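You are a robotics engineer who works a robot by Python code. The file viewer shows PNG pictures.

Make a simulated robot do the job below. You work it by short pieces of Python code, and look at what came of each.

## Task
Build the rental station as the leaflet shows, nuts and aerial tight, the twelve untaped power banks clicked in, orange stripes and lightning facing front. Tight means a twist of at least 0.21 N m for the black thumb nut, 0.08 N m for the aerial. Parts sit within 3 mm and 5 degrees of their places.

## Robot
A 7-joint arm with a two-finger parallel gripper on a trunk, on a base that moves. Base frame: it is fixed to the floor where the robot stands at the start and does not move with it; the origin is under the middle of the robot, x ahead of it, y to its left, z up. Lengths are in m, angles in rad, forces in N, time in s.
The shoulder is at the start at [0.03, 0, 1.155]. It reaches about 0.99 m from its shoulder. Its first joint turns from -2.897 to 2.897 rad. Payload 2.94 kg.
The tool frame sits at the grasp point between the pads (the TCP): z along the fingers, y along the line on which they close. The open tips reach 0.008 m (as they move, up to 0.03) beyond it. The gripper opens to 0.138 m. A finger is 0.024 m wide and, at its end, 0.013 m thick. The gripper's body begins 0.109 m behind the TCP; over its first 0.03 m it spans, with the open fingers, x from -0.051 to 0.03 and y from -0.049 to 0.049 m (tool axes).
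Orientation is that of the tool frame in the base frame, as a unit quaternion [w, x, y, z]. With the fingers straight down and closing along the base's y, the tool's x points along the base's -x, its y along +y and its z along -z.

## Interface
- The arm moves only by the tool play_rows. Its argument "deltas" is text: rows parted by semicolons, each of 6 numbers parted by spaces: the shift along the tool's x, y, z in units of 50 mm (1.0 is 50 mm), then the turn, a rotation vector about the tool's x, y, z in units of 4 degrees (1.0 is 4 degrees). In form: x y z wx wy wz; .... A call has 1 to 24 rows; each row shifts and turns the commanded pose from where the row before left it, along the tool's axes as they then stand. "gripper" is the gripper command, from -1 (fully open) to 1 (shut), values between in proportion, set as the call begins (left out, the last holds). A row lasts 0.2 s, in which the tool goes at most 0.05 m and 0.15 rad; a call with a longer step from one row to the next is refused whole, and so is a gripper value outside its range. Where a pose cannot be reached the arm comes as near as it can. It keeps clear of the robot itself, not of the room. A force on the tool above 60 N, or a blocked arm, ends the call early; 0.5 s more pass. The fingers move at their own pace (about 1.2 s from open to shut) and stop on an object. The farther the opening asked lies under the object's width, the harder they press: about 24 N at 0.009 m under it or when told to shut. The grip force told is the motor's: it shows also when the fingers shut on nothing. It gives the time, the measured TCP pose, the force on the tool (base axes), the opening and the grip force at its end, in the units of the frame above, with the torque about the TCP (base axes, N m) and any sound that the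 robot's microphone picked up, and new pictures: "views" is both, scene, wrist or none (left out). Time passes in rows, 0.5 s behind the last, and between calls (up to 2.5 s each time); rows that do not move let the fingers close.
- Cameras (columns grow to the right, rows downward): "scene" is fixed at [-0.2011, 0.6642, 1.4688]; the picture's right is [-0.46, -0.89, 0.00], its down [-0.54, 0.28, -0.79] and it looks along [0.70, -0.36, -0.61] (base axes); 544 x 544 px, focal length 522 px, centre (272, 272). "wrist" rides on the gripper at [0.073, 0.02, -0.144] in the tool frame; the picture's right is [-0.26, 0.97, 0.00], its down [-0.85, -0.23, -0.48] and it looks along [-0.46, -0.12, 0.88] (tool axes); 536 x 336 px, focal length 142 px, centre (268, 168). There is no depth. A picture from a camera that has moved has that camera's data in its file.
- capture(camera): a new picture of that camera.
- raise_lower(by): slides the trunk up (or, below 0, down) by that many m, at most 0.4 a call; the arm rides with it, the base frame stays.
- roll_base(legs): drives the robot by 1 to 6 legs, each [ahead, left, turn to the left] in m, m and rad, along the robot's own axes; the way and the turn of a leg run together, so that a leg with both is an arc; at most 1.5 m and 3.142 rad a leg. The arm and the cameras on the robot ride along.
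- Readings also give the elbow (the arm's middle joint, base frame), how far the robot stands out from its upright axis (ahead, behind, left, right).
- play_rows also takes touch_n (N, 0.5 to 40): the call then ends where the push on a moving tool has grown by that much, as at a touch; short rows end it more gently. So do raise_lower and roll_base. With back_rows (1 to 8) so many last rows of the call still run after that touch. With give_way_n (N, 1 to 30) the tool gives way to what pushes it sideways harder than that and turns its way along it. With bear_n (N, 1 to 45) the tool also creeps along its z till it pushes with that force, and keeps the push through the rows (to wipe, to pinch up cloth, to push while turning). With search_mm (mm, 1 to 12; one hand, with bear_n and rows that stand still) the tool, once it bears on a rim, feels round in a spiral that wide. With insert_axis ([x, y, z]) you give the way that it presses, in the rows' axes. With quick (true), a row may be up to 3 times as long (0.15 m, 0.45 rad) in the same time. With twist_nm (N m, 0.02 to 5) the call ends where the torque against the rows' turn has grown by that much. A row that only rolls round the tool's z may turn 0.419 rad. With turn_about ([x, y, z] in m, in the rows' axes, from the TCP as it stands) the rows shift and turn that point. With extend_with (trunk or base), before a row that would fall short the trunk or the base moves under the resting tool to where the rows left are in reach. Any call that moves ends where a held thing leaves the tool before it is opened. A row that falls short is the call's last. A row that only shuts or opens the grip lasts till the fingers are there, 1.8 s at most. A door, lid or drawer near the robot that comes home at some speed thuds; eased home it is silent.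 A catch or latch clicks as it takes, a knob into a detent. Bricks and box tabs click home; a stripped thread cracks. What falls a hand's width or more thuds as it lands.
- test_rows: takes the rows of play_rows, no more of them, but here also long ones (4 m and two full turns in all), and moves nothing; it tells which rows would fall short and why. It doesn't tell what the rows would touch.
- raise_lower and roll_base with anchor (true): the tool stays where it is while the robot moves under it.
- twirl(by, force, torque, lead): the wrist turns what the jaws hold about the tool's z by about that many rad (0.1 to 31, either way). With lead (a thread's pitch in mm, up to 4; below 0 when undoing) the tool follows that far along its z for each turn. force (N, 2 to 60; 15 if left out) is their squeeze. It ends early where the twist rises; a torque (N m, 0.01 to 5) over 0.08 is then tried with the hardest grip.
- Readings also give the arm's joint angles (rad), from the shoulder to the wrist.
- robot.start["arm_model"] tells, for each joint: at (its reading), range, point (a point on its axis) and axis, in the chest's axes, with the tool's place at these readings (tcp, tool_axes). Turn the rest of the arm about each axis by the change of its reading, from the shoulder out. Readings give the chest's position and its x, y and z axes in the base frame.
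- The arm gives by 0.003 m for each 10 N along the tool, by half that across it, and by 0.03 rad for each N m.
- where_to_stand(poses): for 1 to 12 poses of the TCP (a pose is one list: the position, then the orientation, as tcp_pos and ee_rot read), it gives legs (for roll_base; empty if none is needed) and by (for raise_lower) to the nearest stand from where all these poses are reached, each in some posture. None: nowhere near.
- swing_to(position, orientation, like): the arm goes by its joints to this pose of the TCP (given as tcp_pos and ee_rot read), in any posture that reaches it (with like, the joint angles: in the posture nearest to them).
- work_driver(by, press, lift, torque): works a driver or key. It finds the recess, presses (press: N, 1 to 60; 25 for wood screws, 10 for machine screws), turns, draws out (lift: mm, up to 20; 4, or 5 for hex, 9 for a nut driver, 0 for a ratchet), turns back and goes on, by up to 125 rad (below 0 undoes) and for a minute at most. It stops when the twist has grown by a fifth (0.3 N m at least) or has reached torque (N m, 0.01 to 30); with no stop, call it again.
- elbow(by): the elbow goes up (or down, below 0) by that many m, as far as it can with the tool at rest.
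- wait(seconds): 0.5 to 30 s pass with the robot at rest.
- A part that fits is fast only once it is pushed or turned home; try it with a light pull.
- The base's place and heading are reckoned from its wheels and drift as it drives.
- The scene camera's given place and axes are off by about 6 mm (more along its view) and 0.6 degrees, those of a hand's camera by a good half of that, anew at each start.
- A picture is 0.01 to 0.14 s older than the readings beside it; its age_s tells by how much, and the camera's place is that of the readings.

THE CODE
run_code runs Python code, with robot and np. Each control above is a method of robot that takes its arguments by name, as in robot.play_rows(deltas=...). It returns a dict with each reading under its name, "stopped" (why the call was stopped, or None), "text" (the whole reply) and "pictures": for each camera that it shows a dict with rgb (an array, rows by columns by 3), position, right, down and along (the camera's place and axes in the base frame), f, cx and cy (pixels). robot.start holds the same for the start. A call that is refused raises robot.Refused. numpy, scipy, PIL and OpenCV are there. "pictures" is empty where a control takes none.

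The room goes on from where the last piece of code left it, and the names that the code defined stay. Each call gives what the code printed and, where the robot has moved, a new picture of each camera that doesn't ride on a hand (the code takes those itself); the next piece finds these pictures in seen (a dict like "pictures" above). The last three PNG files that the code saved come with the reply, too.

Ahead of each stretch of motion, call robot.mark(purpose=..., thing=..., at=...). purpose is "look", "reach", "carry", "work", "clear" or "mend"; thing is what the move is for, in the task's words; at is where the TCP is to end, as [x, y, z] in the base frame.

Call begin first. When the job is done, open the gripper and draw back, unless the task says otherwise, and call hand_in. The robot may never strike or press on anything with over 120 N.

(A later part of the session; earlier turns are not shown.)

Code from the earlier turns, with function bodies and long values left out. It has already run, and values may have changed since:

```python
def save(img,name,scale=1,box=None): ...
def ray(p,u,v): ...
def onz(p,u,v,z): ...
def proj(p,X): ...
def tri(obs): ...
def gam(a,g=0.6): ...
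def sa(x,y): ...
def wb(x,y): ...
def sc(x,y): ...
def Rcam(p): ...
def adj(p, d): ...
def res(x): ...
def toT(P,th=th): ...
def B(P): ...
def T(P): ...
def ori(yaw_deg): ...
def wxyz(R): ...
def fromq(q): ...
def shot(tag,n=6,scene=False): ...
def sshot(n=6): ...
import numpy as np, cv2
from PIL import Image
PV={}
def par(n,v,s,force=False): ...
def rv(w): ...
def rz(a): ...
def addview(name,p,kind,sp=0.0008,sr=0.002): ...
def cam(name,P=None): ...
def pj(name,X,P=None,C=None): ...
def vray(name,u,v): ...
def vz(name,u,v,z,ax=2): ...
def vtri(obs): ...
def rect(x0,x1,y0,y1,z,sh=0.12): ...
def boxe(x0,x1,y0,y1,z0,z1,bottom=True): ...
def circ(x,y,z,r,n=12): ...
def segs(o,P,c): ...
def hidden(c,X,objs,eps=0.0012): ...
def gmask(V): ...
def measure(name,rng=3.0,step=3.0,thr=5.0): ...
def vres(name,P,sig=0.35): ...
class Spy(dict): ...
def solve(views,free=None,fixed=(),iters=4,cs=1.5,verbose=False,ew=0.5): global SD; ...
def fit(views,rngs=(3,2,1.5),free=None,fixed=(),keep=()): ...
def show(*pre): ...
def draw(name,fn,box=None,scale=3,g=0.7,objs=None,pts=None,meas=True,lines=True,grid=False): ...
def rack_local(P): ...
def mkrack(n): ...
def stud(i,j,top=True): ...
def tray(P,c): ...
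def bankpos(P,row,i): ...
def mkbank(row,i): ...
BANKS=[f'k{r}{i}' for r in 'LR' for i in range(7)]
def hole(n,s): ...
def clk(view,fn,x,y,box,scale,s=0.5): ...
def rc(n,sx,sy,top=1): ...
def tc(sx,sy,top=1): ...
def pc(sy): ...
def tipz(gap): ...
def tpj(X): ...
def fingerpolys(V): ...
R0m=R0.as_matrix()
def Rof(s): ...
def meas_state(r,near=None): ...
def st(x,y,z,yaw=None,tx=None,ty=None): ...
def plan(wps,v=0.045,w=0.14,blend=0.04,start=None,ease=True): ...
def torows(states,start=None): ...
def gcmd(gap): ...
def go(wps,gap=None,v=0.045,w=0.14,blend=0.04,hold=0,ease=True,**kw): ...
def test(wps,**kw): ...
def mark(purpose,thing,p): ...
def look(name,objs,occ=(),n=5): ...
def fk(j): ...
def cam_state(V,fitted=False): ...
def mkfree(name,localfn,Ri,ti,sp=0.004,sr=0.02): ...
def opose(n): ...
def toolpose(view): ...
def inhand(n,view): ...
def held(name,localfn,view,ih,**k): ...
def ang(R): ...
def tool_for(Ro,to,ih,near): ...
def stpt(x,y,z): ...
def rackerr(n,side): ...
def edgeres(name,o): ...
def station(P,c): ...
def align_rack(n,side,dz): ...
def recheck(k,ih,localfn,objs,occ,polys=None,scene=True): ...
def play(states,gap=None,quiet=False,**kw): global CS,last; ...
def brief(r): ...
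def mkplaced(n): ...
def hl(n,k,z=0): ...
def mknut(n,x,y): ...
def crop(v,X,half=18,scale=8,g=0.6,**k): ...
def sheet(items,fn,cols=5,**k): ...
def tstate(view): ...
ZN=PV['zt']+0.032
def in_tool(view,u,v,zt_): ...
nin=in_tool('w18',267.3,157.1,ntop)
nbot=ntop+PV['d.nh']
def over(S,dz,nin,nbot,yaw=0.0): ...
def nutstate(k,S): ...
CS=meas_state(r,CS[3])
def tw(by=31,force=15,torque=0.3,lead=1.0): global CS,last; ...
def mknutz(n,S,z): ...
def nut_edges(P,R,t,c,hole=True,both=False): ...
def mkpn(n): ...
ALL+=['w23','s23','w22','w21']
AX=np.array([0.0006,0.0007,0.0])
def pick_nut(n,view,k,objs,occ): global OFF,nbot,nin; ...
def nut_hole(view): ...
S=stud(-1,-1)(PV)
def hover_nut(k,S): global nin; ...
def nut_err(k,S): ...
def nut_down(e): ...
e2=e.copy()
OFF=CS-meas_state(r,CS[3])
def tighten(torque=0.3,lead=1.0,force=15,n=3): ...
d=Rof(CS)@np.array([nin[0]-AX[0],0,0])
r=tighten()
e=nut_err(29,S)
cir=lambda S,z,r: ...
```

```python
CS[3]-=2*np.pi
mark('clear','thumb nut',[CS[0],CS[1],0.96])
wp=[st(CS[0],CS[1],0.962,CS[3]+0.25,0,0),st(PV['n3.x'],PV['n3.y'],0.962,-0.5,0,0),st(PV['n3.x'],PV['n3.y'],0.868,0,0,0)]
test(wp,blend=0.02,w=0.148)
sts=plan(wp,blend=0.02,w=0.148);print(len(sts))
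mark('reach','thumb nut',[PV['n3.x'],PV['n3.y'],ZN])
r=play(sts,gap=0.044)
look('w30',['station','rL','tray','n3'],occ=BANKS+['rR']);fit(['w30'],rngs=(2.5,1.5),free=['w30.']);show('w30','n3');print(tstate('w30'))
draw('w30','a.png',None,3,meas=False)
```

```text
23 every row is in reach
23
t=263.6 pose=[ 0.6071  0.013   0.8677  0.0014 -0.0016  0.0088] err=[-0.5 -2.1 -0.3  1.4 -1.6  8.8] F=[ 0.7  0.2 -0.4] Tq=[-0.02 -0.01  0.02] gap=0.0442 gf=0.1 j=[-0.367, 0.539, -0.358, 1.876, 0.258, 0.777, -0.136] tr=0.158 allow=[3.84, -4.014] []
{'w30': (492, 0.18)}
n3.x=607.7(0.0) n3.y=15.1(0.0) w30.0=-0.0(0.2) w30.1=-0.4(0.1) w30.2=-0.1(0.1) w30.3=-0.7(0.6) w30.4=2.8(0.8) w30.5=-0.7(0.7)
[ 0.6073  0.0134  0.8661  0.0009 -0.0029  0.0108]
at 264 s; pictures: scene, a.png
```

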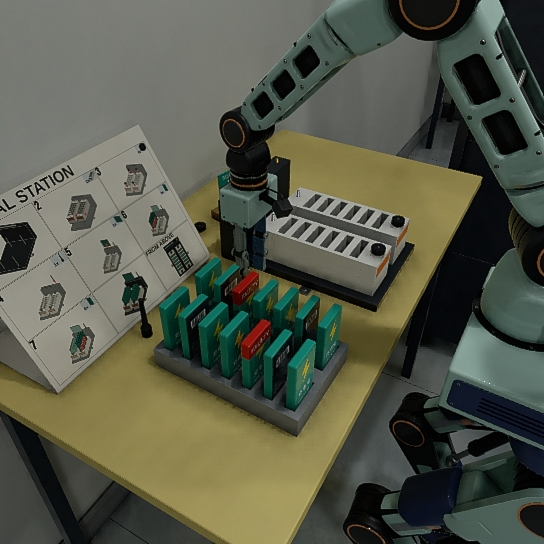

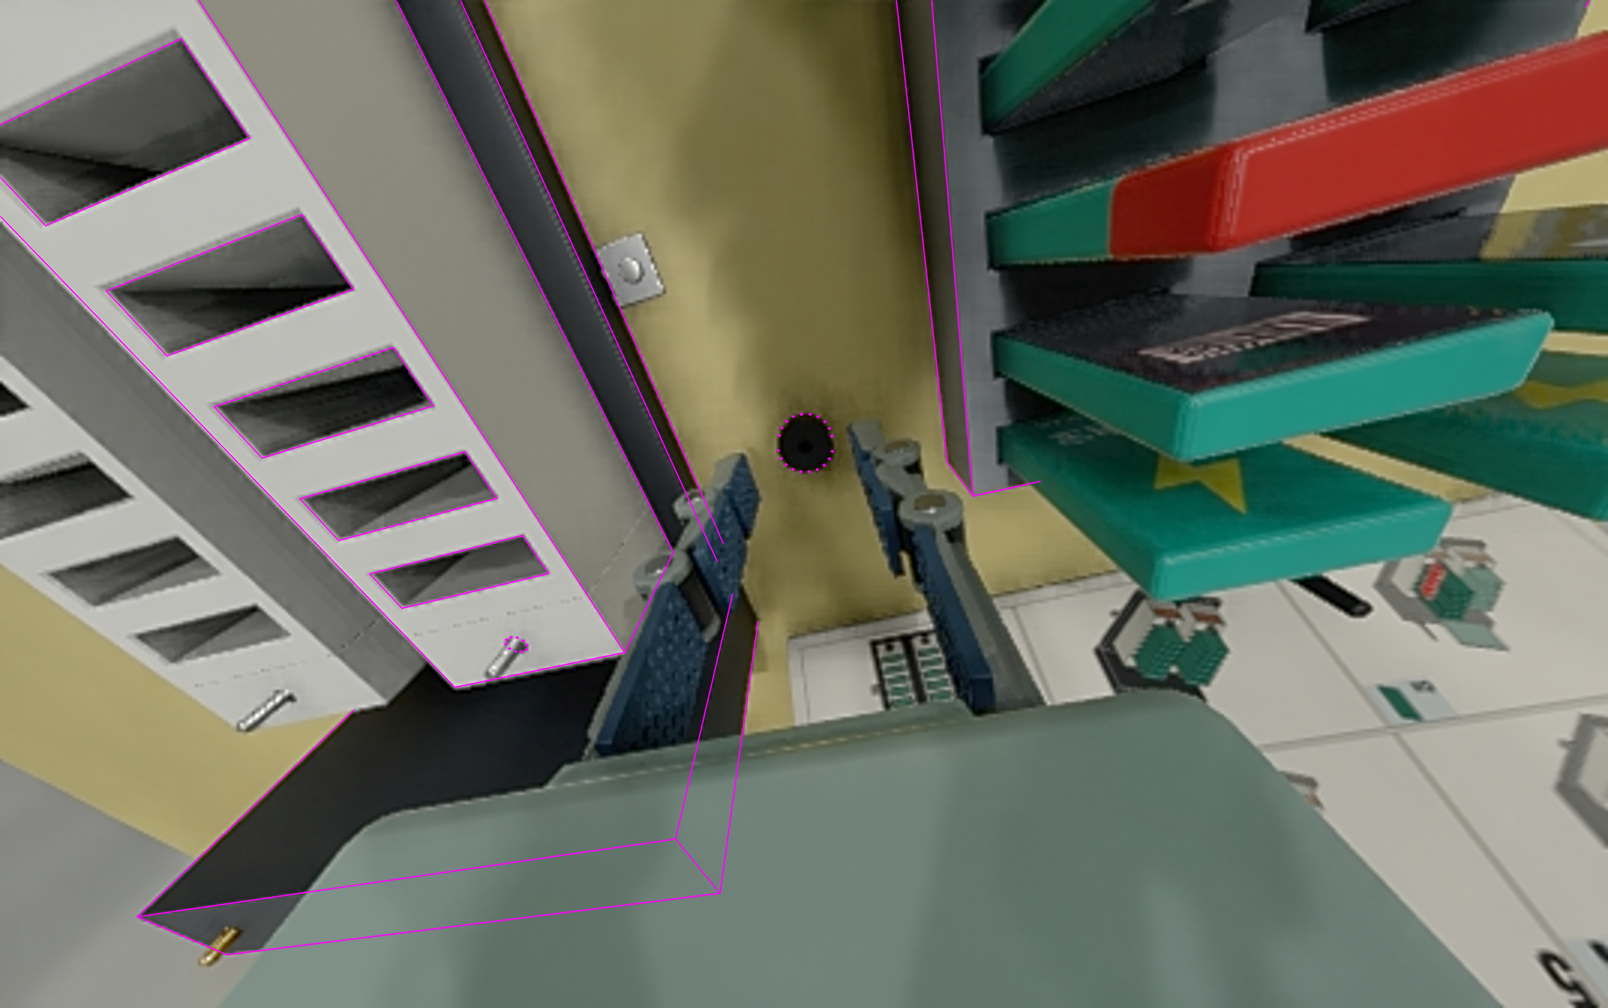

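```python
def in_tool_ax(view,u,v,val,ax):
    Rt,p=toolpose(view);c,d=vray(view,u,v);c=Rt.T@(c-p);d=Rt.T@d;return c+d*(val-c[ax])/d[ax]
for u_,v_ in [(899,449),(920,452),(932,503),(964,508)]: print(in_tool_ax('w30',u_/3,v_/3,0.014,0))
CS[5]=0.008;CS[4]=-0.001
pick_nut('n3','w30',31,['station','rL','tray'],BANKS+['rR'])
S=stud(1,1)(PV);tgt=over(S,0.003,nin,nbot)+OFF;print(S,tgt)
mark('carry','thumb nut',tgt)
r=go([st(CS[0],CS[1],0.965,0,0,0),st(tgt[0],tgt[1],0.965,0,0,0),tgt],blend=0.035,hold=1)
e,q=hover_nut(32,S)
```

```text
[ 0.014   0.0371 -0.0155]
[ 0.014   0.0424 -0.0216]
[ 0.014   0.0379 -0.0527]
[ 0.014   0.044  -0.0581]
t=264.4 pose=[ 0.6098  0.016   0.8347 -0.0005  0.0033 -0.003 ] err=[ 1.1 -0.1 -1.6 -0.5  3.3 -3. ] F=[-0.1 -0.   0. ] Tq=[0.01 0.02 0.  ] gap=0.0442 gf=0.0 j=[-0.344, 0.597, -0.328, 1.89, 0.29, 0.698, -0.155] tr=0.158 allow=[3.84, -4.014] []
t=265.4 pose=[ 0.6097  0.0163  0.8351 -0.0005 -0.0042 -0.0071] err=[ 1.   0.2 -1.2 -0.5 -4.2 -7.1] F=[0.4 0.2 1. ] Tq=[0.01 0.01 0.01] gap=0.0269 gf=23.8 j=[-0.354, 0.593, -0.333, 1.895, 0.284, 0.691, -0.147] tr=0.158 allow=[3.84, -4.014] ['mean force: [0.13, -0.12, 0.32]']
{'w31': (357, 0.27)}
[ 0.6096  0.0159  0.8349 -0.0019 -0.0013 -0.0066]
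nut in hand [ 0.0021 -0.0008  0.0172]
[ 0.6302 -0.1069  0.9075] [ 0.6313 -0.1073  0.9445  0.      0.      0.    ]
t=267.2 pose=[ 0.6305 -0.1091  0.9439 -0.0005 -0.0022 -0.0077] err=[-0.7 -1.8 -0.6 -0.5 -2.2 -7.7] F=[ 0.4 -0.7 -0.6] Tq=[0.01 0.   0.01] gap=0.0269 gf=23.1 j=[-0.171, 0.487, -0.443, 1.717, 0.241, 0.986, -0.361] tr=0.158 allow=[4.014, -3.665] []
{'w32': (634, 0.14)}
[ 0.6311 -0.1075  0.9424  0.0008 -0.0038 -0.0042]
{'w32': (7, 0.13)}
nut in hand [0.0014 0.0009 0.0172] [0.0021 0.0007 0.0172]
nut axis - stud [-1.0317 -0.0171  2.3176]
at 267 s; pictures: scene, c.png
```

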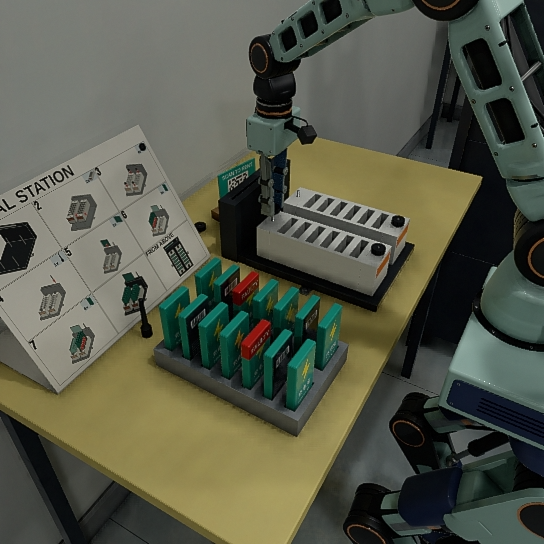

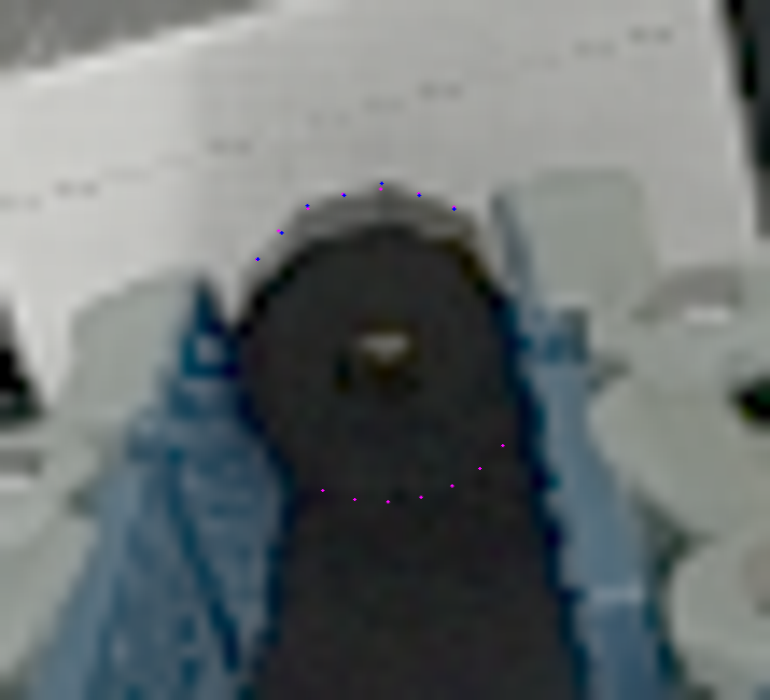

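```python
nin[0]=0.0016
r=play([st(CS[0]+0.0005,CS[1],CS[2]-0.0015,0,0.002,0.003)])
r=play([CS]*4,bear_n=6,search_mm=2)
e=nut_err(33,S)
```

```text
t=267.7 pose=[ 0.632  -0.1078  0.9426 -0.0005  0.0038 -0.0011] err=[ 0.2 -0.4 -0.4 -0.5  1.8 -4.1] F=[ 0.5  0.2 -0.1] Tq=[ 0.   -0.01 -0.04] gap=0.0269 gf=24.1 j=[-0.164, 0.49, -0.44, 1.712, 0.246, 0.991, -0.367] tr=0.158 allow=[4.014, -3.665] []
t=285.6 pose=[ 0.6312 -0.1088  0.9299 -0.0044  0.0046 -0.0055] err=[0. 0. 0. 0. 0. 0.] F=[ 3.9 -0.2  5.5] Tq=[ 0.14  0.04 -0.01] gap=0.0264 gf=24.0 j=[-0.14, 0.503, -0.407, 1.728, 0.243, 0.955, -0.361] tr=0.158 allow=[4.014, -3.665] ['mean force: [-0.7, -0.14, 5.49]', 'the tool went since the first touch: [0.0001, 0.0, -0.0003]']
{'w33': (645, 0.16)}
nut bottom - stud tip [ -0.2586  -0.1252 -11.0546] [ 0.6314 -0.1079  0.929  -0.0049  0.0048 -0.0041]
at 286 s; pictures: scene
```

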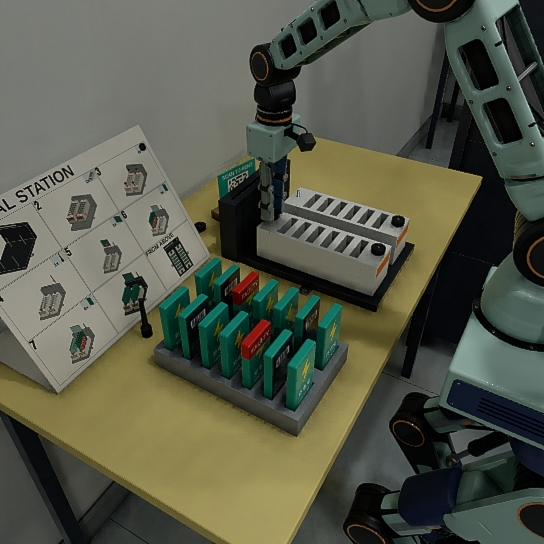

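```python
mark('work','thumb nut',[S[0],S[1],0.924])
d=Rof(CS)@np.array([nin[0]-AX[0],0,0])
r=play([CS,CS,st(CS[0]+d[0]+0.0004,CS[1]+d[1],CS[2])],gap=0.035)
j7a=r['joint angles'];ya=CS[3]
def unwrap_yaw(r):
    global CS
    j=r['joint angles'];p_,R_=fk(j);j0=list(j);j0[6]=0;p0,Rz0=fk(j0)
    y0=ang(Rz0@R0m.T)[0];y=y0-j[6];CS[3]+=2*np.pi*np.round((y-CS[3])/(2*np.pi));print('yaw',CS[3])
r=tighten();unwrap_yaw(r)
e=nut_err(34,S)
draw('w34','a.png',(240,130,295,180),16,0.45,meas=False,lines=False,pts=cir(S,0.9072,0.0135)+[S]);draw('w34','b.png',None,3,meas=False,lines=False)
```

```text
t=287.2 pose=[ 0.6277 -0.1073  0.9269 -0.0024  0.0066 -0.0061] err=[-2.9  1.5 -3.   1.9  1.9 -0.6] F=[-0.3 -0.6 -0.1] Tq=[ 0.   -0.04  0.  ] gap=0.035 gf=0.0 j=[-0.136, 0.501, -0.405, 1.742, 0.244, 0.946, -0.367] tr=0.158 allow=[4.014, -3.665] []
t=353.8 pose=[ 0.6309 -0.1075  0.9236  2.5955 -0.0104 -0.0053] err=[0. 0. 0. 0. 0. 0.] F=[ 0.4  0.1 -0.2] Tq=[-0.03 -0.01  0.03] gap=0.04 gf=0.1 j=[-0.538, 0.702, -0.986, 1.737, 0.653, 1.063, 3.016] tr=0.158 allow=None ['mean force: [-0.27, -0.1, 0.31]', 'fingers rolled: 22.515', 'strokes: 8']
t=376.2 pose=[ 0.6311 -0.1064  0.9202  3.4498 -0.0085 -0.0029] err=[0. 0. 0. 0. 0. 0.] F=[-0.7  0.4 -0.5] Tq=[-0.01 -0.02  0.02] gap=0.04 gf=0.0 j=[-0.403, 0.609, -0.768, 1.738, 0.485, 0.993, 2.286] tr=0.158 allow=None ['mean force: [-0.15, -0.01, -0.28]', 'fingers rolled: 2.583', 'strokes: 3', 'stopped: the twist at the wrist rose to the torque asked for']
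total roll 25.098 the twist at the wrist rose to the torque asked for
yaw -2.833420581383782
{'w34': (433, 0.13)}
nut bottom - stud tip [  1.7823   0.2567 -20.6603] [ 0.6302 -0.1062  0.9194 -2.8352 -0.0071 -0.0012]
at 376 s; pictures: scene, a.png, b.png
```

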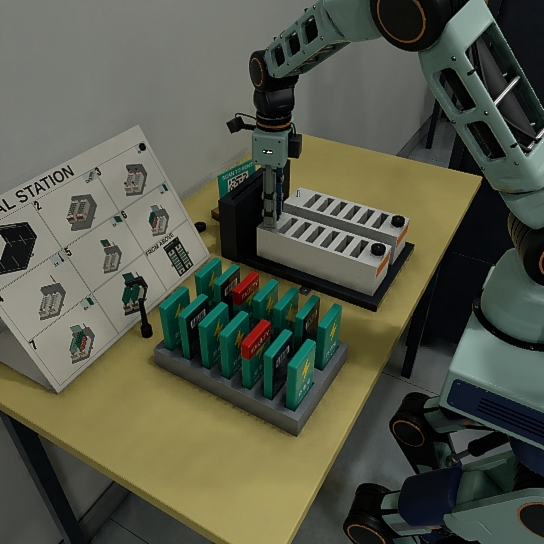

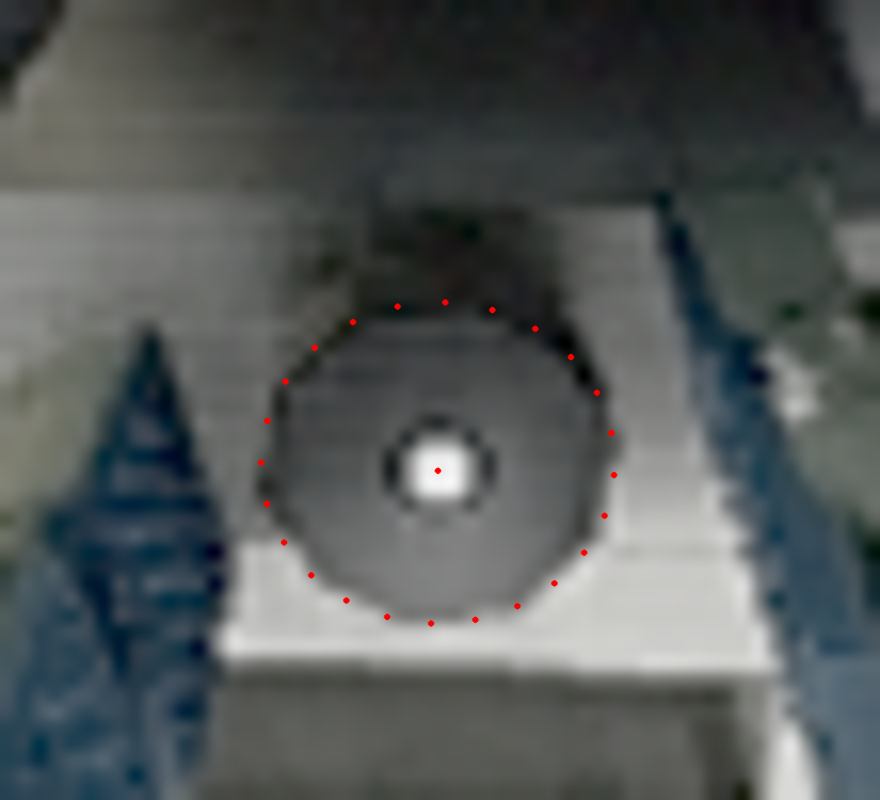

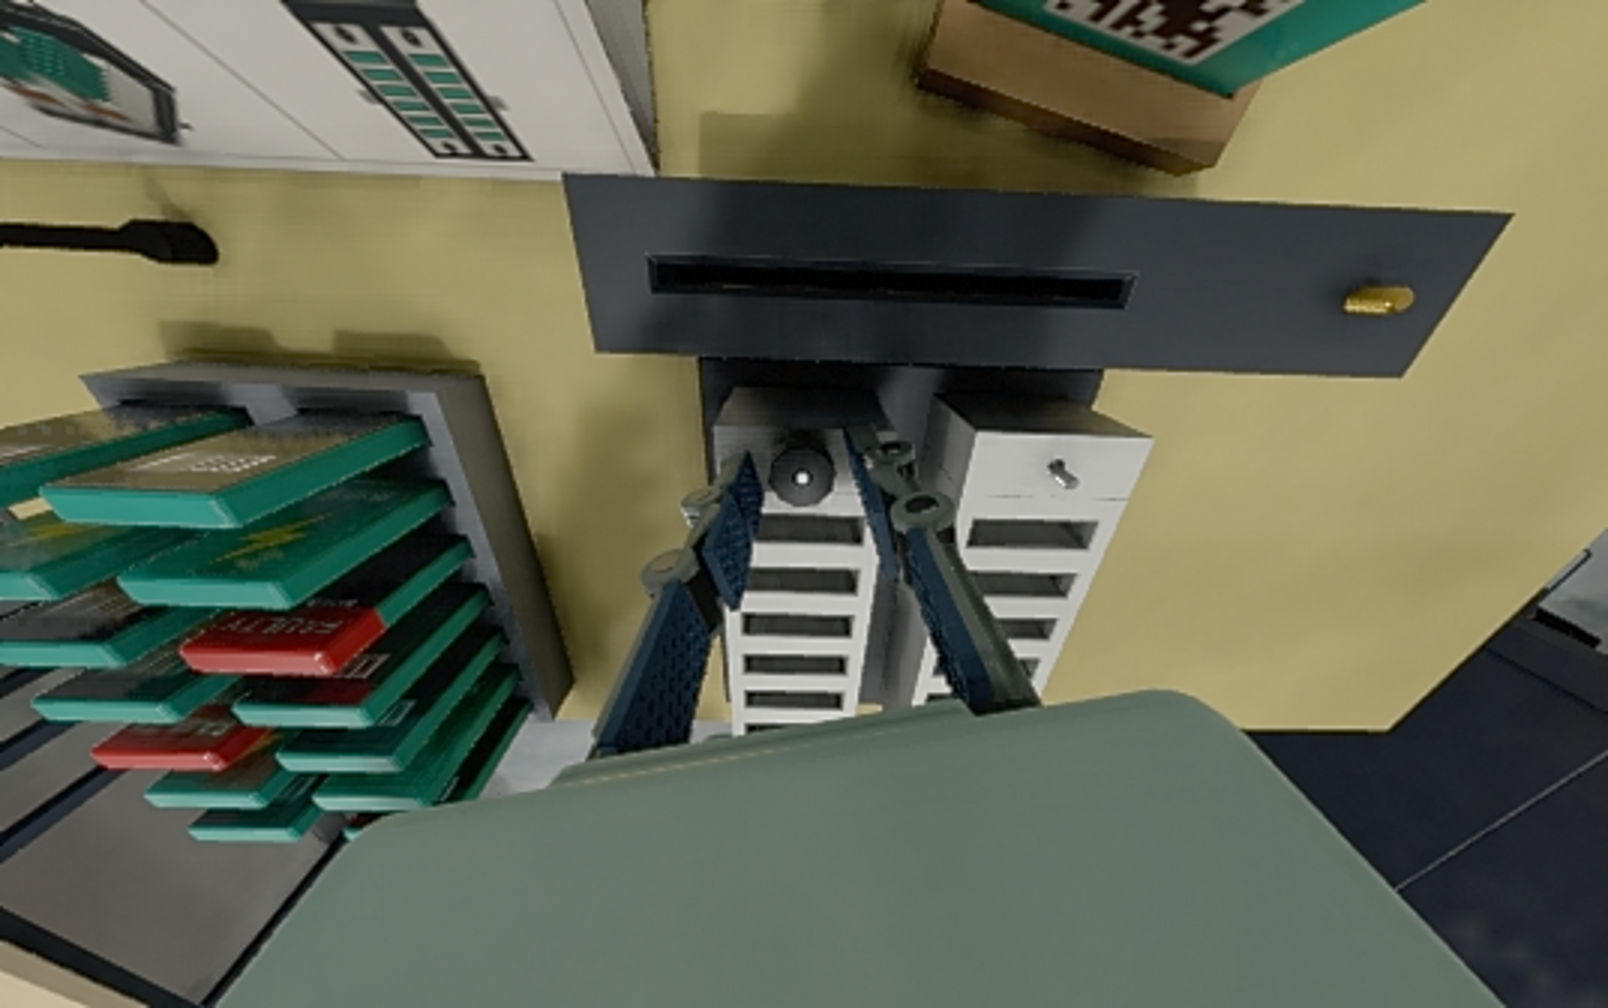

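```python
mark('work','thumb nut',[S[0],S[1],0.924])
r=play([st(CS[0],CS[1],CS[2]+0.0045,None,-0.003,0)])
r=tw(1.5,15,0.3,1.0);unwrap_yaw(r)
```

```text
t=376.8 pose=[ 0.6296 -0.1085  0.9246 -2.8343 -0.0084 -0.0029] err=[-1.4 -2.1 -0.1 -0.8 -5.4 -2.9] F=[0.1 0.3 0.3] Tq=[-0.02  0.02  0.  ] gap=0.04 gf=0.1 j=[-0.407, 0.6, -0.773, 1.737, 0.48, 0.998, 2.29] tr=0.158 allow=[1.047, -6.283] []
t=386.6 pose=[ 0.6297 -0.1081  0.9244 -2.8907 -0.004   0.0006] err=[0. 0. 0. 0. 0. 0.] F=[ 0.5 -0.8  0.4] Tq=[-0.   -0.02  0.04] gap=0.0403 gf=0.1 j=[-0.408, 0.606, -0.78, 1.735, 0.49, 1.007, 2.335] tr=0.158 allow=None ['mean force: [-0.11, 0.06, 0.09]', 'fingers rolled: 0.017', 'strokes: 2', 'stopped: the twist at the wrist rose to the torque asked for']
yaw -2.8907190189524146
at 387 s; pictures: scene
```

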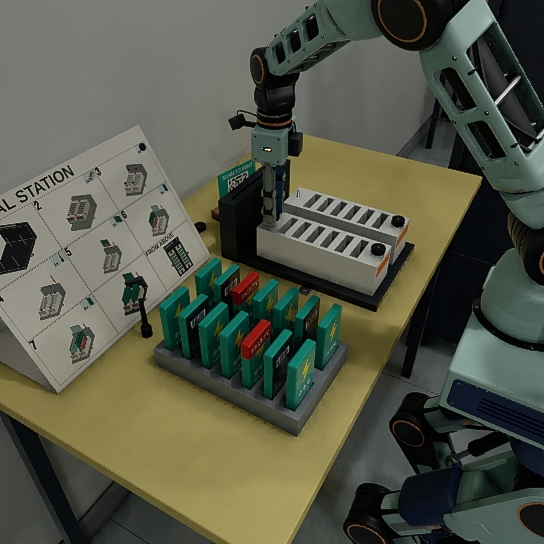

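```python
ALL+=['w34','w30','w29']
look('w35',['station','rL','rR','tray'],occ=BANKS);ALL+=['w35']
# sign corners
TRs,e1=vtri([('s0',190+323/5,130+141/5),('w1',160+458/7,40+1146/7),('w4',1421/3,402/3)]);TLs,e2=vtri([('s0',190+139/5,130+222/5),('w1',160+679/7,40+1138/7),('w4',1454/3,160/3),('w9',1194/3,521/3)])
print(TRs,e1,TLs,e2,np.linalg.norm(TRs-TLs),np.degrees(np.arctan2(*(TLs-TRs)[1::-1])))
print('holder',[vz('w34',u/3,v/3,PV['zt']) for u,v in [(917,88),(1180,176)]],[vz('w34',u/3,v/3,PV['zt']+0.02) for u,v in [(920,66),(1217,165)]])
zw=PV['zt']+PV['d.hw'];loc=lambda X:rz(PV['st.a']).T@(X-[PV['st.x'],PV['st.y'],PV['zt']])
print('slot',[loc(vz('w34',u/3,v/3,zw)) for u,v in [(648,255),(652,294),(1138,273),(1128,310)]])
print('aer stud',loc(vz('w34',1353/3,301/3,zw)),vtri([('w34',1401/3,299/3),('w4',1298/3,468/3),('w30',207/3,960/3),('s0',190+436/5,130+143/5)]))
print('leaflet',vz('w34',660/3,180/3,PV['zt']),vtri([('s0',138.5,125.5),('w0',236+1012/4,870/4)]))
draw('w34','a.png',(190,0,520,140),5,0.5,meas=False,lines=False)
draw('s0','b.png',(120,265,170,350),12,0.5,meas=False,lines=False)
ims=[crop(v,np.array([0.70,0.21,0.84]),half=40,scale=6,g=0.5,lines=False,meas=False)[0] for v in ['w2','w5','w34','w35']]
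S_=Image.new('RGB',(960,960));[S_.paste(im,((i%2)*480,(i//2)*480)) for i,im in enumerate(ims)];S_.save('c.png')
print([crop(v,np.array([0.70,0.21,0.84]),half=40,lines=False)[1] for v in ['w2','w5','w34','w35']])
```

```text
[ 0.7835 -0.2836  0.9186] [0.0006, 0.0007, 0.0012] [ 0.807  -0.1681  0.9196] [0.0017, 0.0004, 0.0007, 0.0012] 0.11783255946841431 78.48342062923098
holder [array([ 0.7804, -0.1541,  0.8024]), array([ 0.754 , -0.2906,  0.8024])] [array([ 0.7814, -0.1503,  0.8224]), array([ 0.7548, -0.2913,  0.8224])]
slot [array([0.189 , 0.0968, 0.1394]), array([0.1803, 0.097 , 0.1394]), array([ 0.1891, -0.0275,  0.1394]), array([ 0.1805, -0.0283,  0.1394])]
aer stud [ 0.1845 -0.0871  0.1394] (array([ 0.7039, -0.2506,  0.9503]), [0.0002, 0.0007, 0.0003, 0.0007])
leaflet [ 0.7411 -0.0324  0.8024] (array([ 0.8873, -0.0302,  1.0668]), [0.0004, 0.0004])
[(176, 175, 256, 255), (-43, 50, 37, 130), (-7, 42, 73, 122), (5, 56, 85, 136)]
at 387 s; pictures: a.png, b.png, c.png
```

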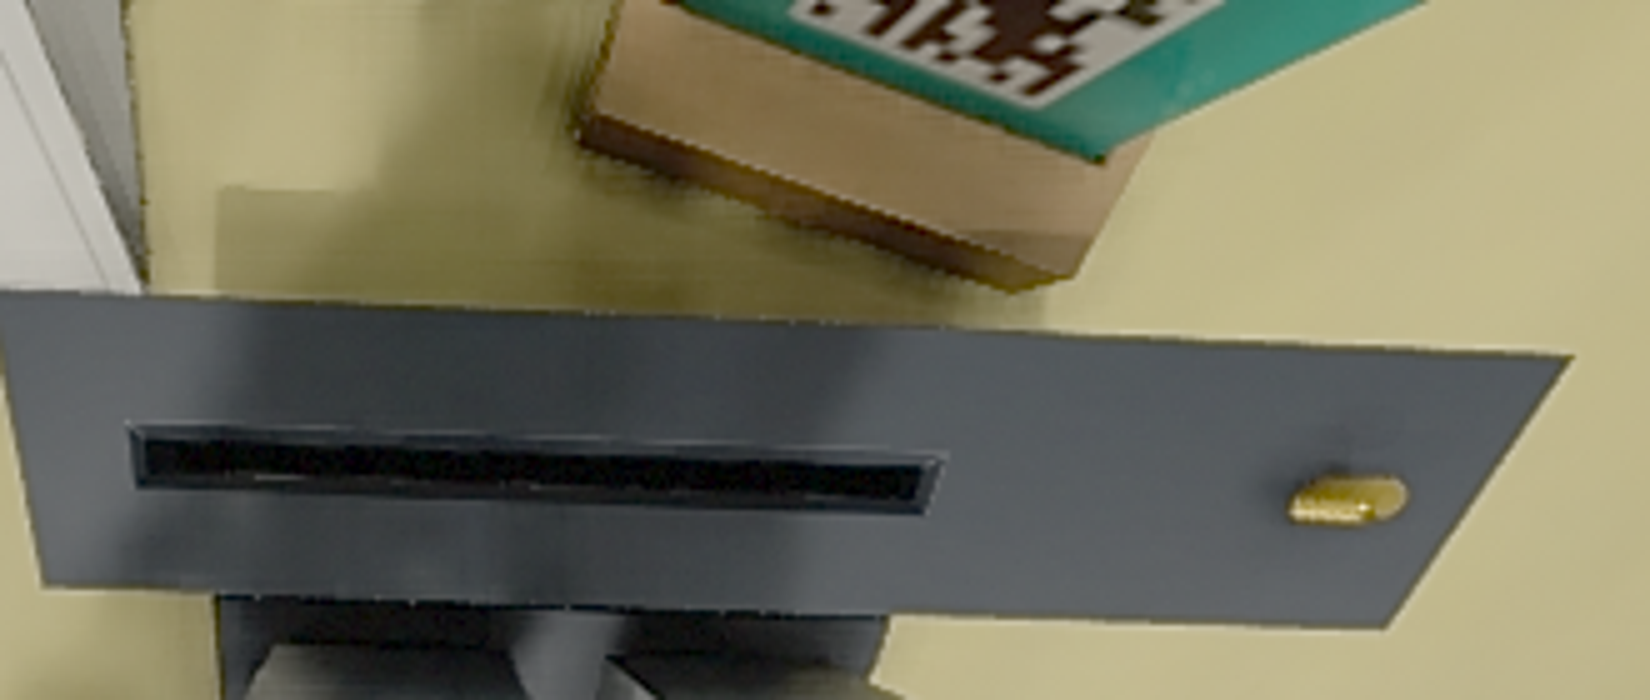

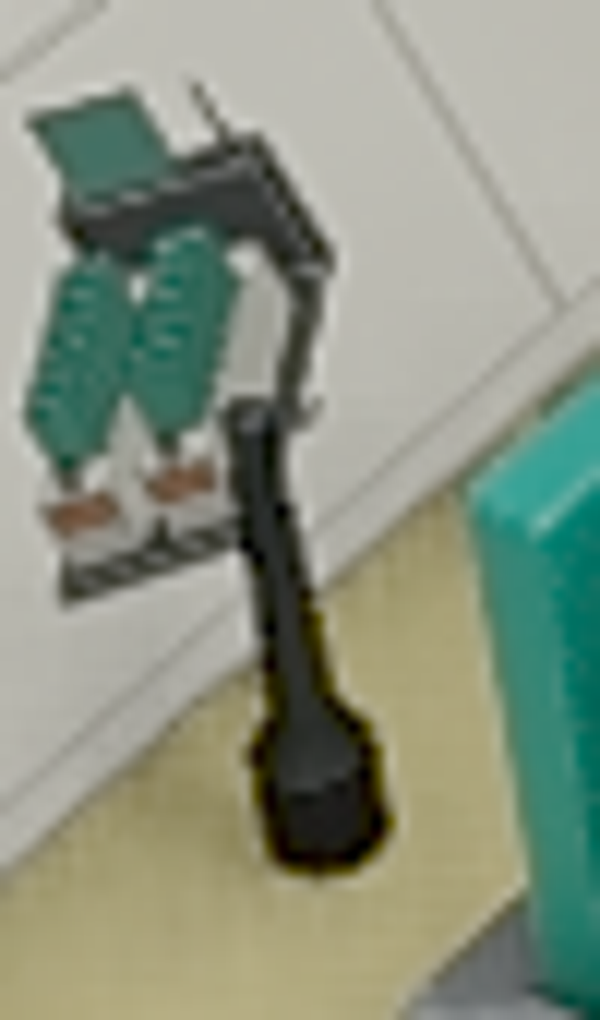

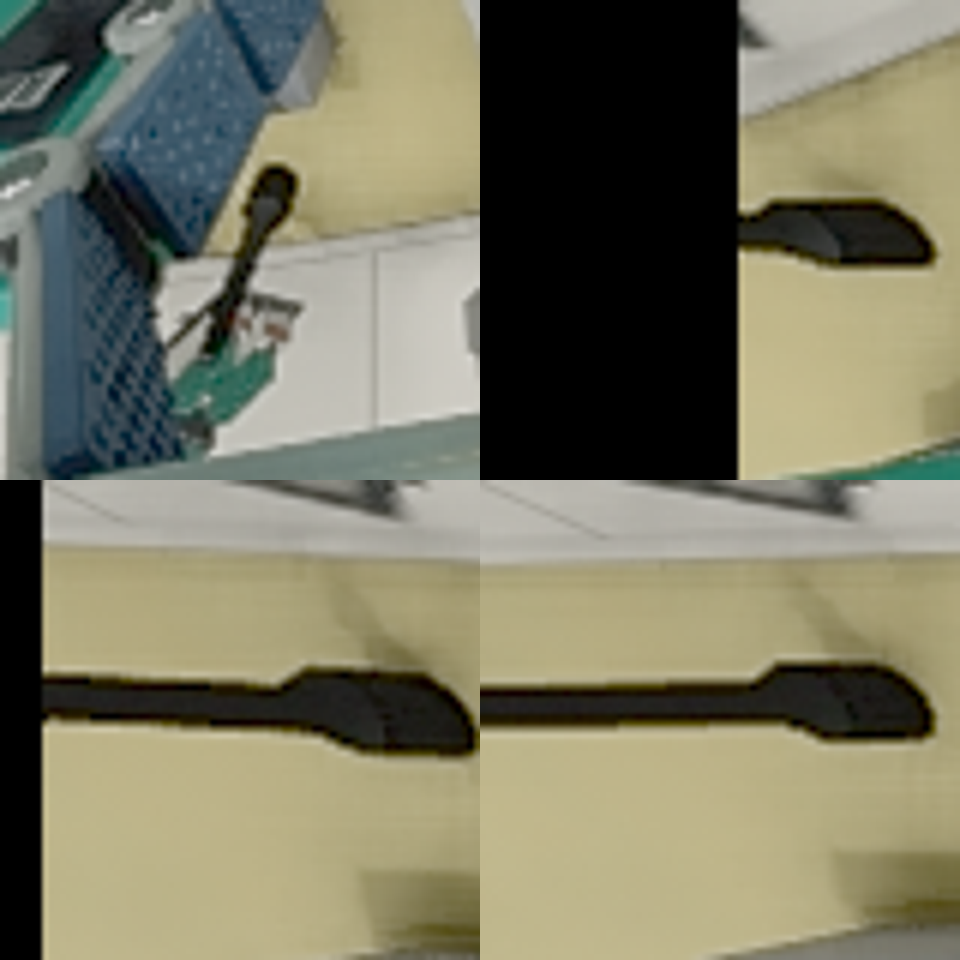

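```python
CS[4:]=tstate('w35')[4:]*0.5+CS[4:]*0.5
wp=[st(CS[0],CS[1],0.997,CS[3]+0.35,0,0),st(0.775,-0.1064,0.99,-0.45,0,0),st(PV['n4.x'],PV['n4.y'],0.935,0,0,0),st(PV['n4.x'],PV['n4.y'],0.868,0,0,0)]
test(wp,blend=0.02,w=0.148)
sts=plan(wp,blend=0.02,w=0.148);print(len(sts));print(np.array(sts)[:,:4])
```

```text
22 every row is in reach
22
[[ 0.6297 -0.1081  0.9426 -2.8028]
 [ 0.6297 -0.1081  0.973  -2.6563]
 [ 0.6338 -0.108   0.9907 -2.5098]
 [ 0.6423 -0.1079  0.9955 -2.3632]
 [ 0.6522 -0.1078  0.9959 -2.2167]
 [ 0.6624 -0.1077  0.9954 -2.0702]
 [ 0.6726 -0.1076  0.9949 -1.9237]
 [ 0.6827 -0.1075  0.9944 -1.7772]
 [ 0.6929 -0.1073  0.994  -1.6306]
 [ 0.7031 -0.1072  0.9935 -1.4841]
 [ 0.7133 -0.1071  0.993  -1.3376]
 [ 0.7235 -0.107   0.9925 -1.1911]
 [ 0.7337 -0.1069  0.992  -1.0445]
 [ 0.7439 -0.1068  0.9915 -0.898 ]
 [ 0.754  -0.1066  0.991  -0.7515]
 [ 0.7645 -0.1065  0.9896 -0.605 ]
 [ 0.7758 -0.1064  0.9849 -0.4584]
 [ 0.789  -0.1064  0.9731 -0.3119]
 [ 0.8039 -0.1064  0.9552 -0.1654]
 [ 0.8186 -0.1064  0.9302 -0.0203]
 [ 0.8207 -0.1064  0.8858  0.    ]
 [ 0.8207 -0.1064  0.868   0.    ]]
at 387 s; pictures: scene
```

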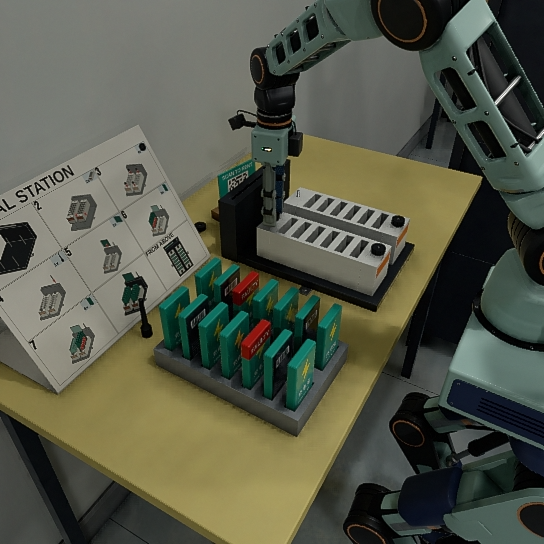

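```python
mark('reach','thumb nut',[PV['n4.x'],PV['n4.y'],ZN])
r=play(sts,gap=0.044)
look('w36',['station','n4'],occ=['rL','rR']);fit(['w36'],rngs=(2.5,1.5),free=['w36.','n4']);show('w36','n4');print(tstate('w36'))
draw('w36','a.png',None,3,meas=False)
```

```text
t=391.5 pose=[ 0.8179 -0.1053  0.8674  0.0039  0.0044  0.0008] err=[-2.7  1.  -0.6  3.9  4.4  0.8] F=[-0.7  0.2  0.1] Tq=[-0.01  0.02  0.02] gap=0.0442 gf=0.1 j=[0.073, 1.115, -0.134, 0.738, 0.131, 1.293, -0.175] tr=0.158 allow=[3.316, -2.967] []
{'w36': (102, 0.06)}
n4.x=820.7(0.5) n4.y=-106.3(0.6) w36.0=-0.3(0.2) w36.1=-0.7(0.4) w36.2=-0.8(0.4) w36.3=-0.1(1.6) w36.4=0.9(1.5) w36.5=0.6(1.0)
[ 0.8182 -0.1055  0.866   0.004   0.0054  0.    ]
at 391 s; pictures: scene, a.png
```

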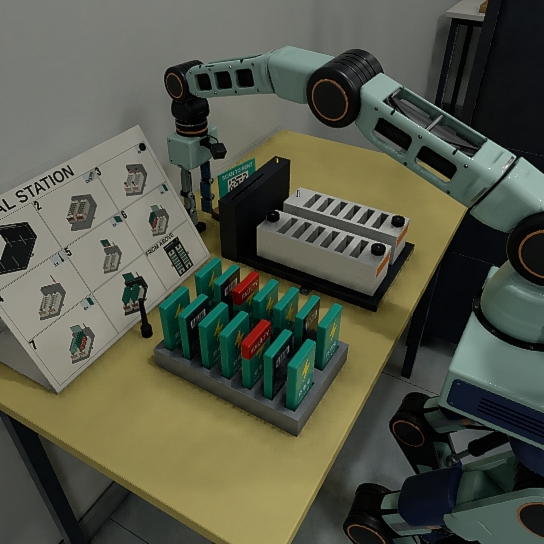

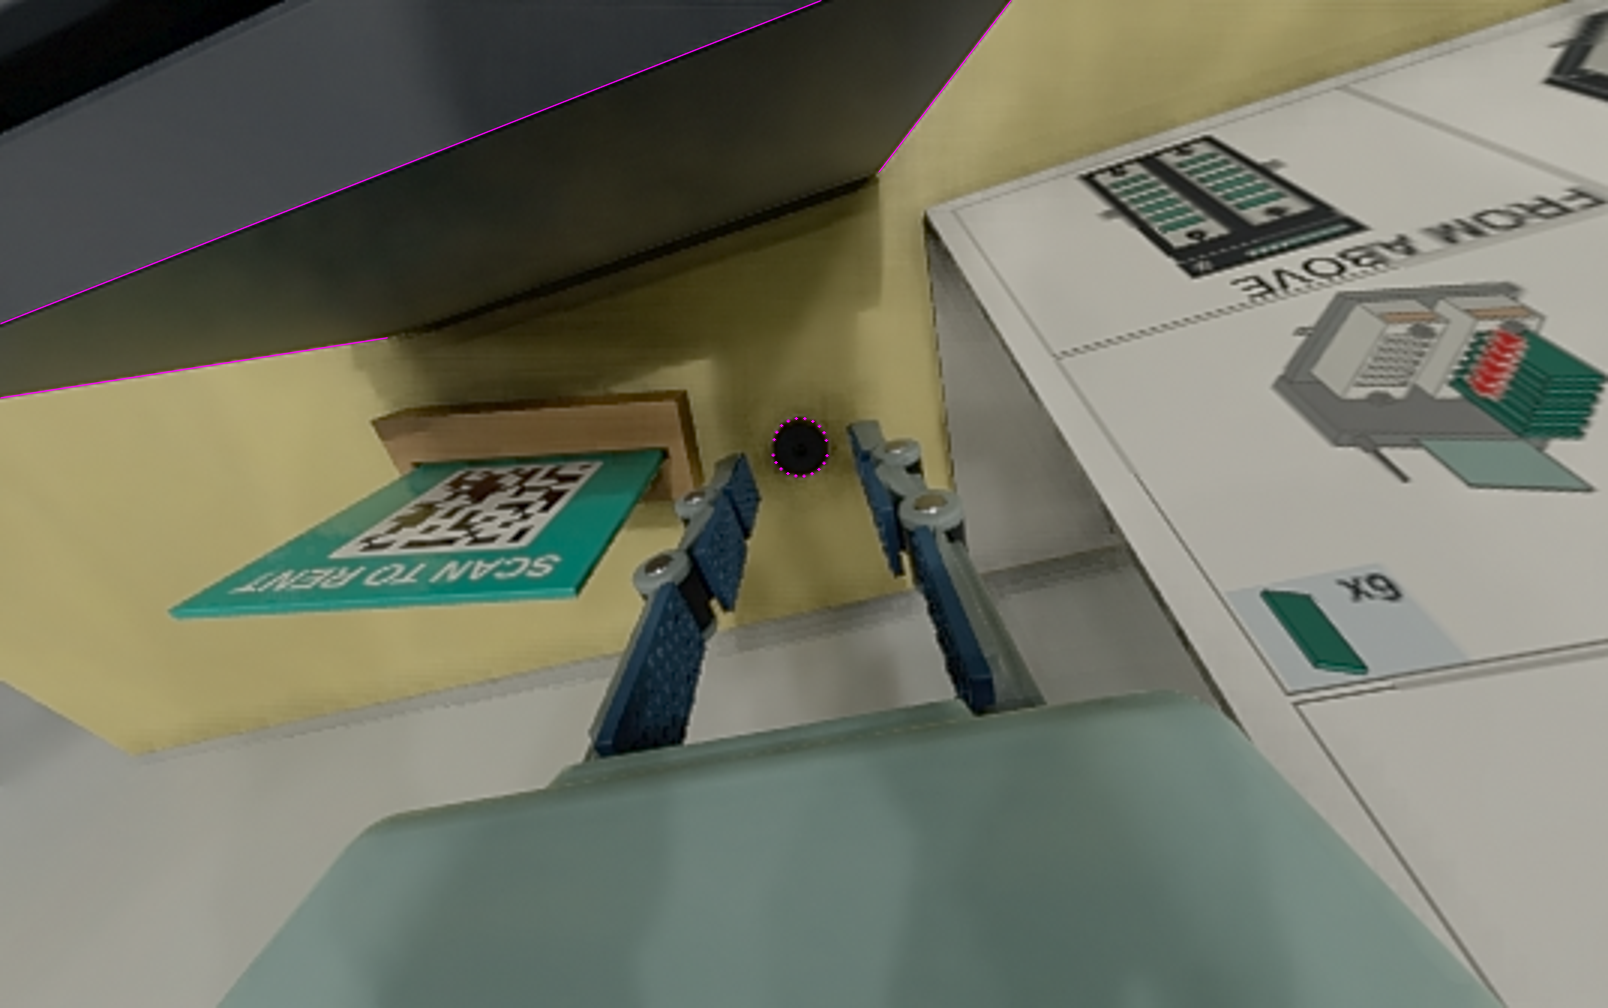

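```python
AX0=AX.copy();AX[0]=-0.0004
pick_nut('n4','w36',37,['station'],['rL','rR']);AX=AX0
S=stud(1,-1)(PV);OFF2=np.array([0,0.0005,0.0005,0,0,0]);tgt=over(S,0.003,nin,nbot)+OFF2;print(S,tgt,OFF)
mark('carry','thumb nut',tgt)
wp=[st(CS[0],CS[1],0.935,0,0,0),st(0.775,-0.11,0.997,0,0,0),st(0.66,-0.17,0.997,0,0,0),st(tgt[0],tgt[1],0.975,0,0,0),tgt]
r=go(wp,blend=0.025,hold=1)
e,q=hover_nut(38,S)
```

```text
t=392.3 pose=[ 0.8226 -0.107   0.8365  0.0039  0.0044  0.0008] err=[-0.2  0.9  0.1  3.9  4.4  0.8] F=[ 0.7  0.2 -0.7] Tq=[-0.01 -0.01 -0.03] gap=0.0442 gf=0.0 j=[0.079, 1.173, -0.131, 0.716, 0.133, 1.258, -0.175] tr=0.158 allow=[3.316, -2.967] []
t=393.0 pose=[ 0.8226 -0.1071  0.8367  0.0039  0.0058 -0.0017] err=[-0.2  0.8  0.3  3.9  5.8 -1.7] F=[-0.8  0.5 -0.1] Tq=[ 0.    0.   -0.02] gap=0.0278 gf=23.5 j=[0.079, 1.173, -0.131, 0.717, 0.133, 1.257, -0.175] tr=0.158 allow=[3.316, -2.967] ['mean force: [0.06, -0.11, -0.24]']
{'w37': (21, 0.11)}
[ 0.8225 -0.1074  0.8352  0.0034  0.0022 -0.0007]
nut in hand [0.0018 0.0011 0.0175]
[ 0.6313 -0.2188  0.9075] [ 0.6331 -0.219   0.9439  0.      0.      0.    ] [ 0.0002 -0.0005  0.0012  0.      0.      0.    ]
t=395.5 pose=[ 0.633  -0.2197  0.943   0.0039 -0.0006 -0.0019] err=[-0.1 -0.7 -0.9  3.9 -0.6 -1.9] F=[-0.1  0.8  0.5] Tq=[-0.02 -0.02  0.01] gap=0.0278 gf=23.9 j=[0.23, 0.545, -0.206, 1.574, 0.124, 1.033, -0.475] tr=0.158 allow=[4.014, -3.316] []
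{'w38': (555, 0.11)}
[ 0.6331 -0.2206  0.9435  0.0031 -0.0004 -0.0004]
{'w38': (7, 0.16)}
nut in hand [0.0021 0.0011 0.0175] [0.0018 0.0007 0.0175]
nut axis - stud [ 0.0084 -1.136   3.109 ]
at 396 s; pictures: scene, c.png
```

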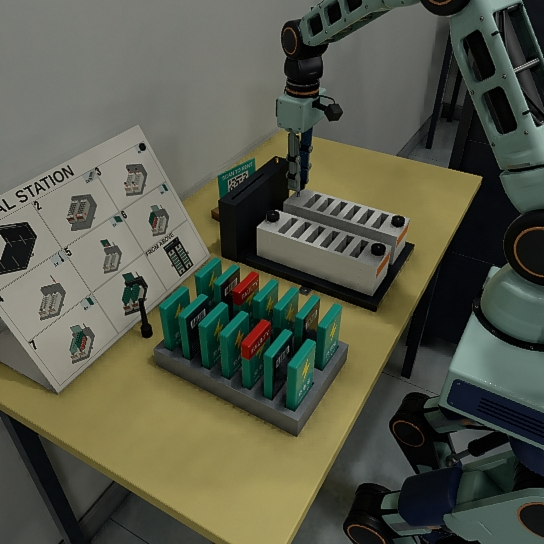

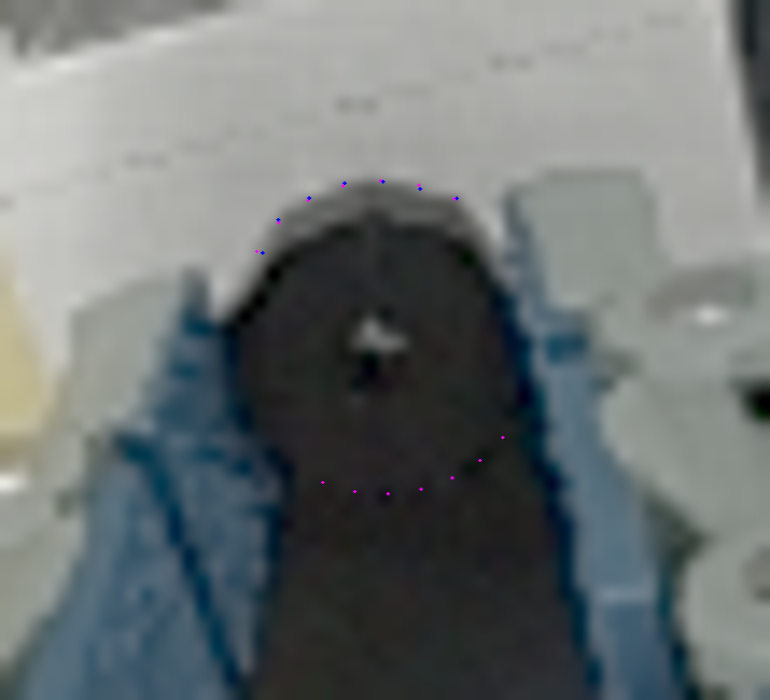

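```python
nin[0]=0.002;e[0]-=0.0002;e[1]+=0.0002
r=nut_down(e);e=nut_err(39,S)
if e[2]>-0.006:
    r=play([CS]*4,bear_n=6,search_mm=2);e=nut_err(40,S)
```

```text
t=397.5 pose=[ 0.6336 -0.219   0.9301  0.0039 -0.0025 -0.0014] err=[ 0.3 -0.9  0.   3.9 -2.5 -1.4] F=[ 0.9 -2.7  0.2] Tq=[-0.06 -0.03  0.  ] gap=0.0278 gf=23.6 j=[0.23, 0.56, -0.202, 1.593, 0.126, 0.998, -0.475] tr=0.158 allow=[4.014, -3.316] ["stopped in row 7: the force on the tool changed by as much as was asked; the commanded pose now lies on the row's line, as far along as the tool got"]
{'w39': (560, 0.14)}
nut bottom - stud tip [  0.2861  -0.1951 -11.0796] [ 0.6336 -0.2197  0.9293  0.0032 -0.0018 -0.0005]
at 397 s; pictures: scene
```

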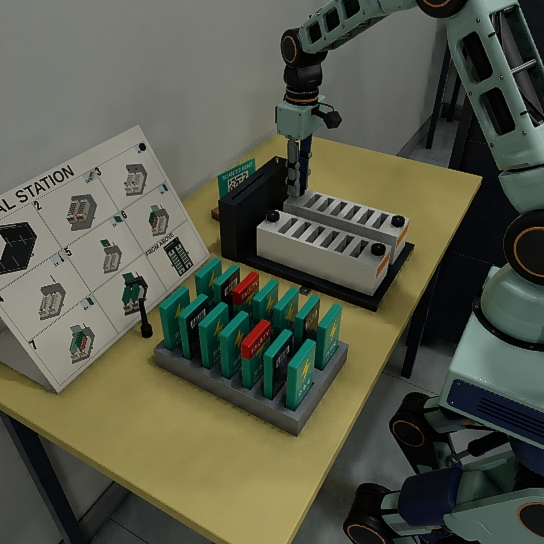

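```python
mark('work','thumb nut',[S[0],S[1],0.925])
d=Rof(CS)@np.array([nin[0]-AX[0],0,0])
r=play([CS,CS,st(CS[0]+d[0],CS[1]+d[1]-0.0003,CS[2]+0.001)],gap=0.035)
r=tighten();unwrap_yaw(r)
e=nut_err(41,S)
draw('w41','a.png',(240,130,295,180),16,0.45,meas=False,lines=False,pts=cir(S,0.9072,0.0135)+[S]);draw('w41','b.png',None,3,meas=False,lines=False)
```

```text
t=398.7 pose=[ 0.632  -0.2199  0.9312  0.0039 -0.0011 -0.0038] err=[ 0.1 -1.5  0.1  3.9 -1.1 -3.8] F=[-0.1  0.3  0.4] Tq=[-0.01  0.02 -0.02] gap=0.0353 gf=0.1 j=[0.229, 0.553, -0.202, 1.6, 0.126, 0.997, -0.473] tr=0.158 allow=[4.014, -3.316] []
t=464.8 pose=[ 0.6328 -0.2186  0.9285  2.5975  0.0022 -0.0155] err=[0. 0. 0. 0. 0. 0.] F=[ 1.  -0.1  0.2] Tq=[0.01 0.05 0.  ] gap=0.042 gf=0.1 j=[-0.199, 0.703, -0.848, 1.613, 0.59, 1.084, 2.873] tr=0.158 allow=None ['mean force: [-0.11, -0.06, -0.57]', 'fingers rolled: 22.515', 'strokes: 8']
t=487.6 pose=[ 0.6305 -0.2198  0.9263  3.1474  0.0044 -0.0137] err=[0. 0. 0. 0. 0. 0.] F=[-0.6  0.4  0.3] Tq=[-0.02 -0.01 -0.01] gap=0.0422 gf=0.2 j=[-0.12, 0.656, -0.721, 1.613, 0.494, 1.049, 2.391] tr=0.158 allow=None ['mean force: [-0.07, -0.08, 0.03]', 'fingers rolled: 2.67', 'strokes: 3', 'stopped: the twist at the wrist rose to the torque asked for']
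total roll 25.185000000000002 the twist at the wrist rose to the torque asked for
yaw -3.1357883692500876
{'w41': (391, 0.13)}
nut bottom - stud tip [  2.3538   0.2864 -14.2367] [ 0.6312 -0.2179  0.9261 -3.1375  0.0024 -0.014 ]
at 488 s; pictures: scene, a.png, b.png
```

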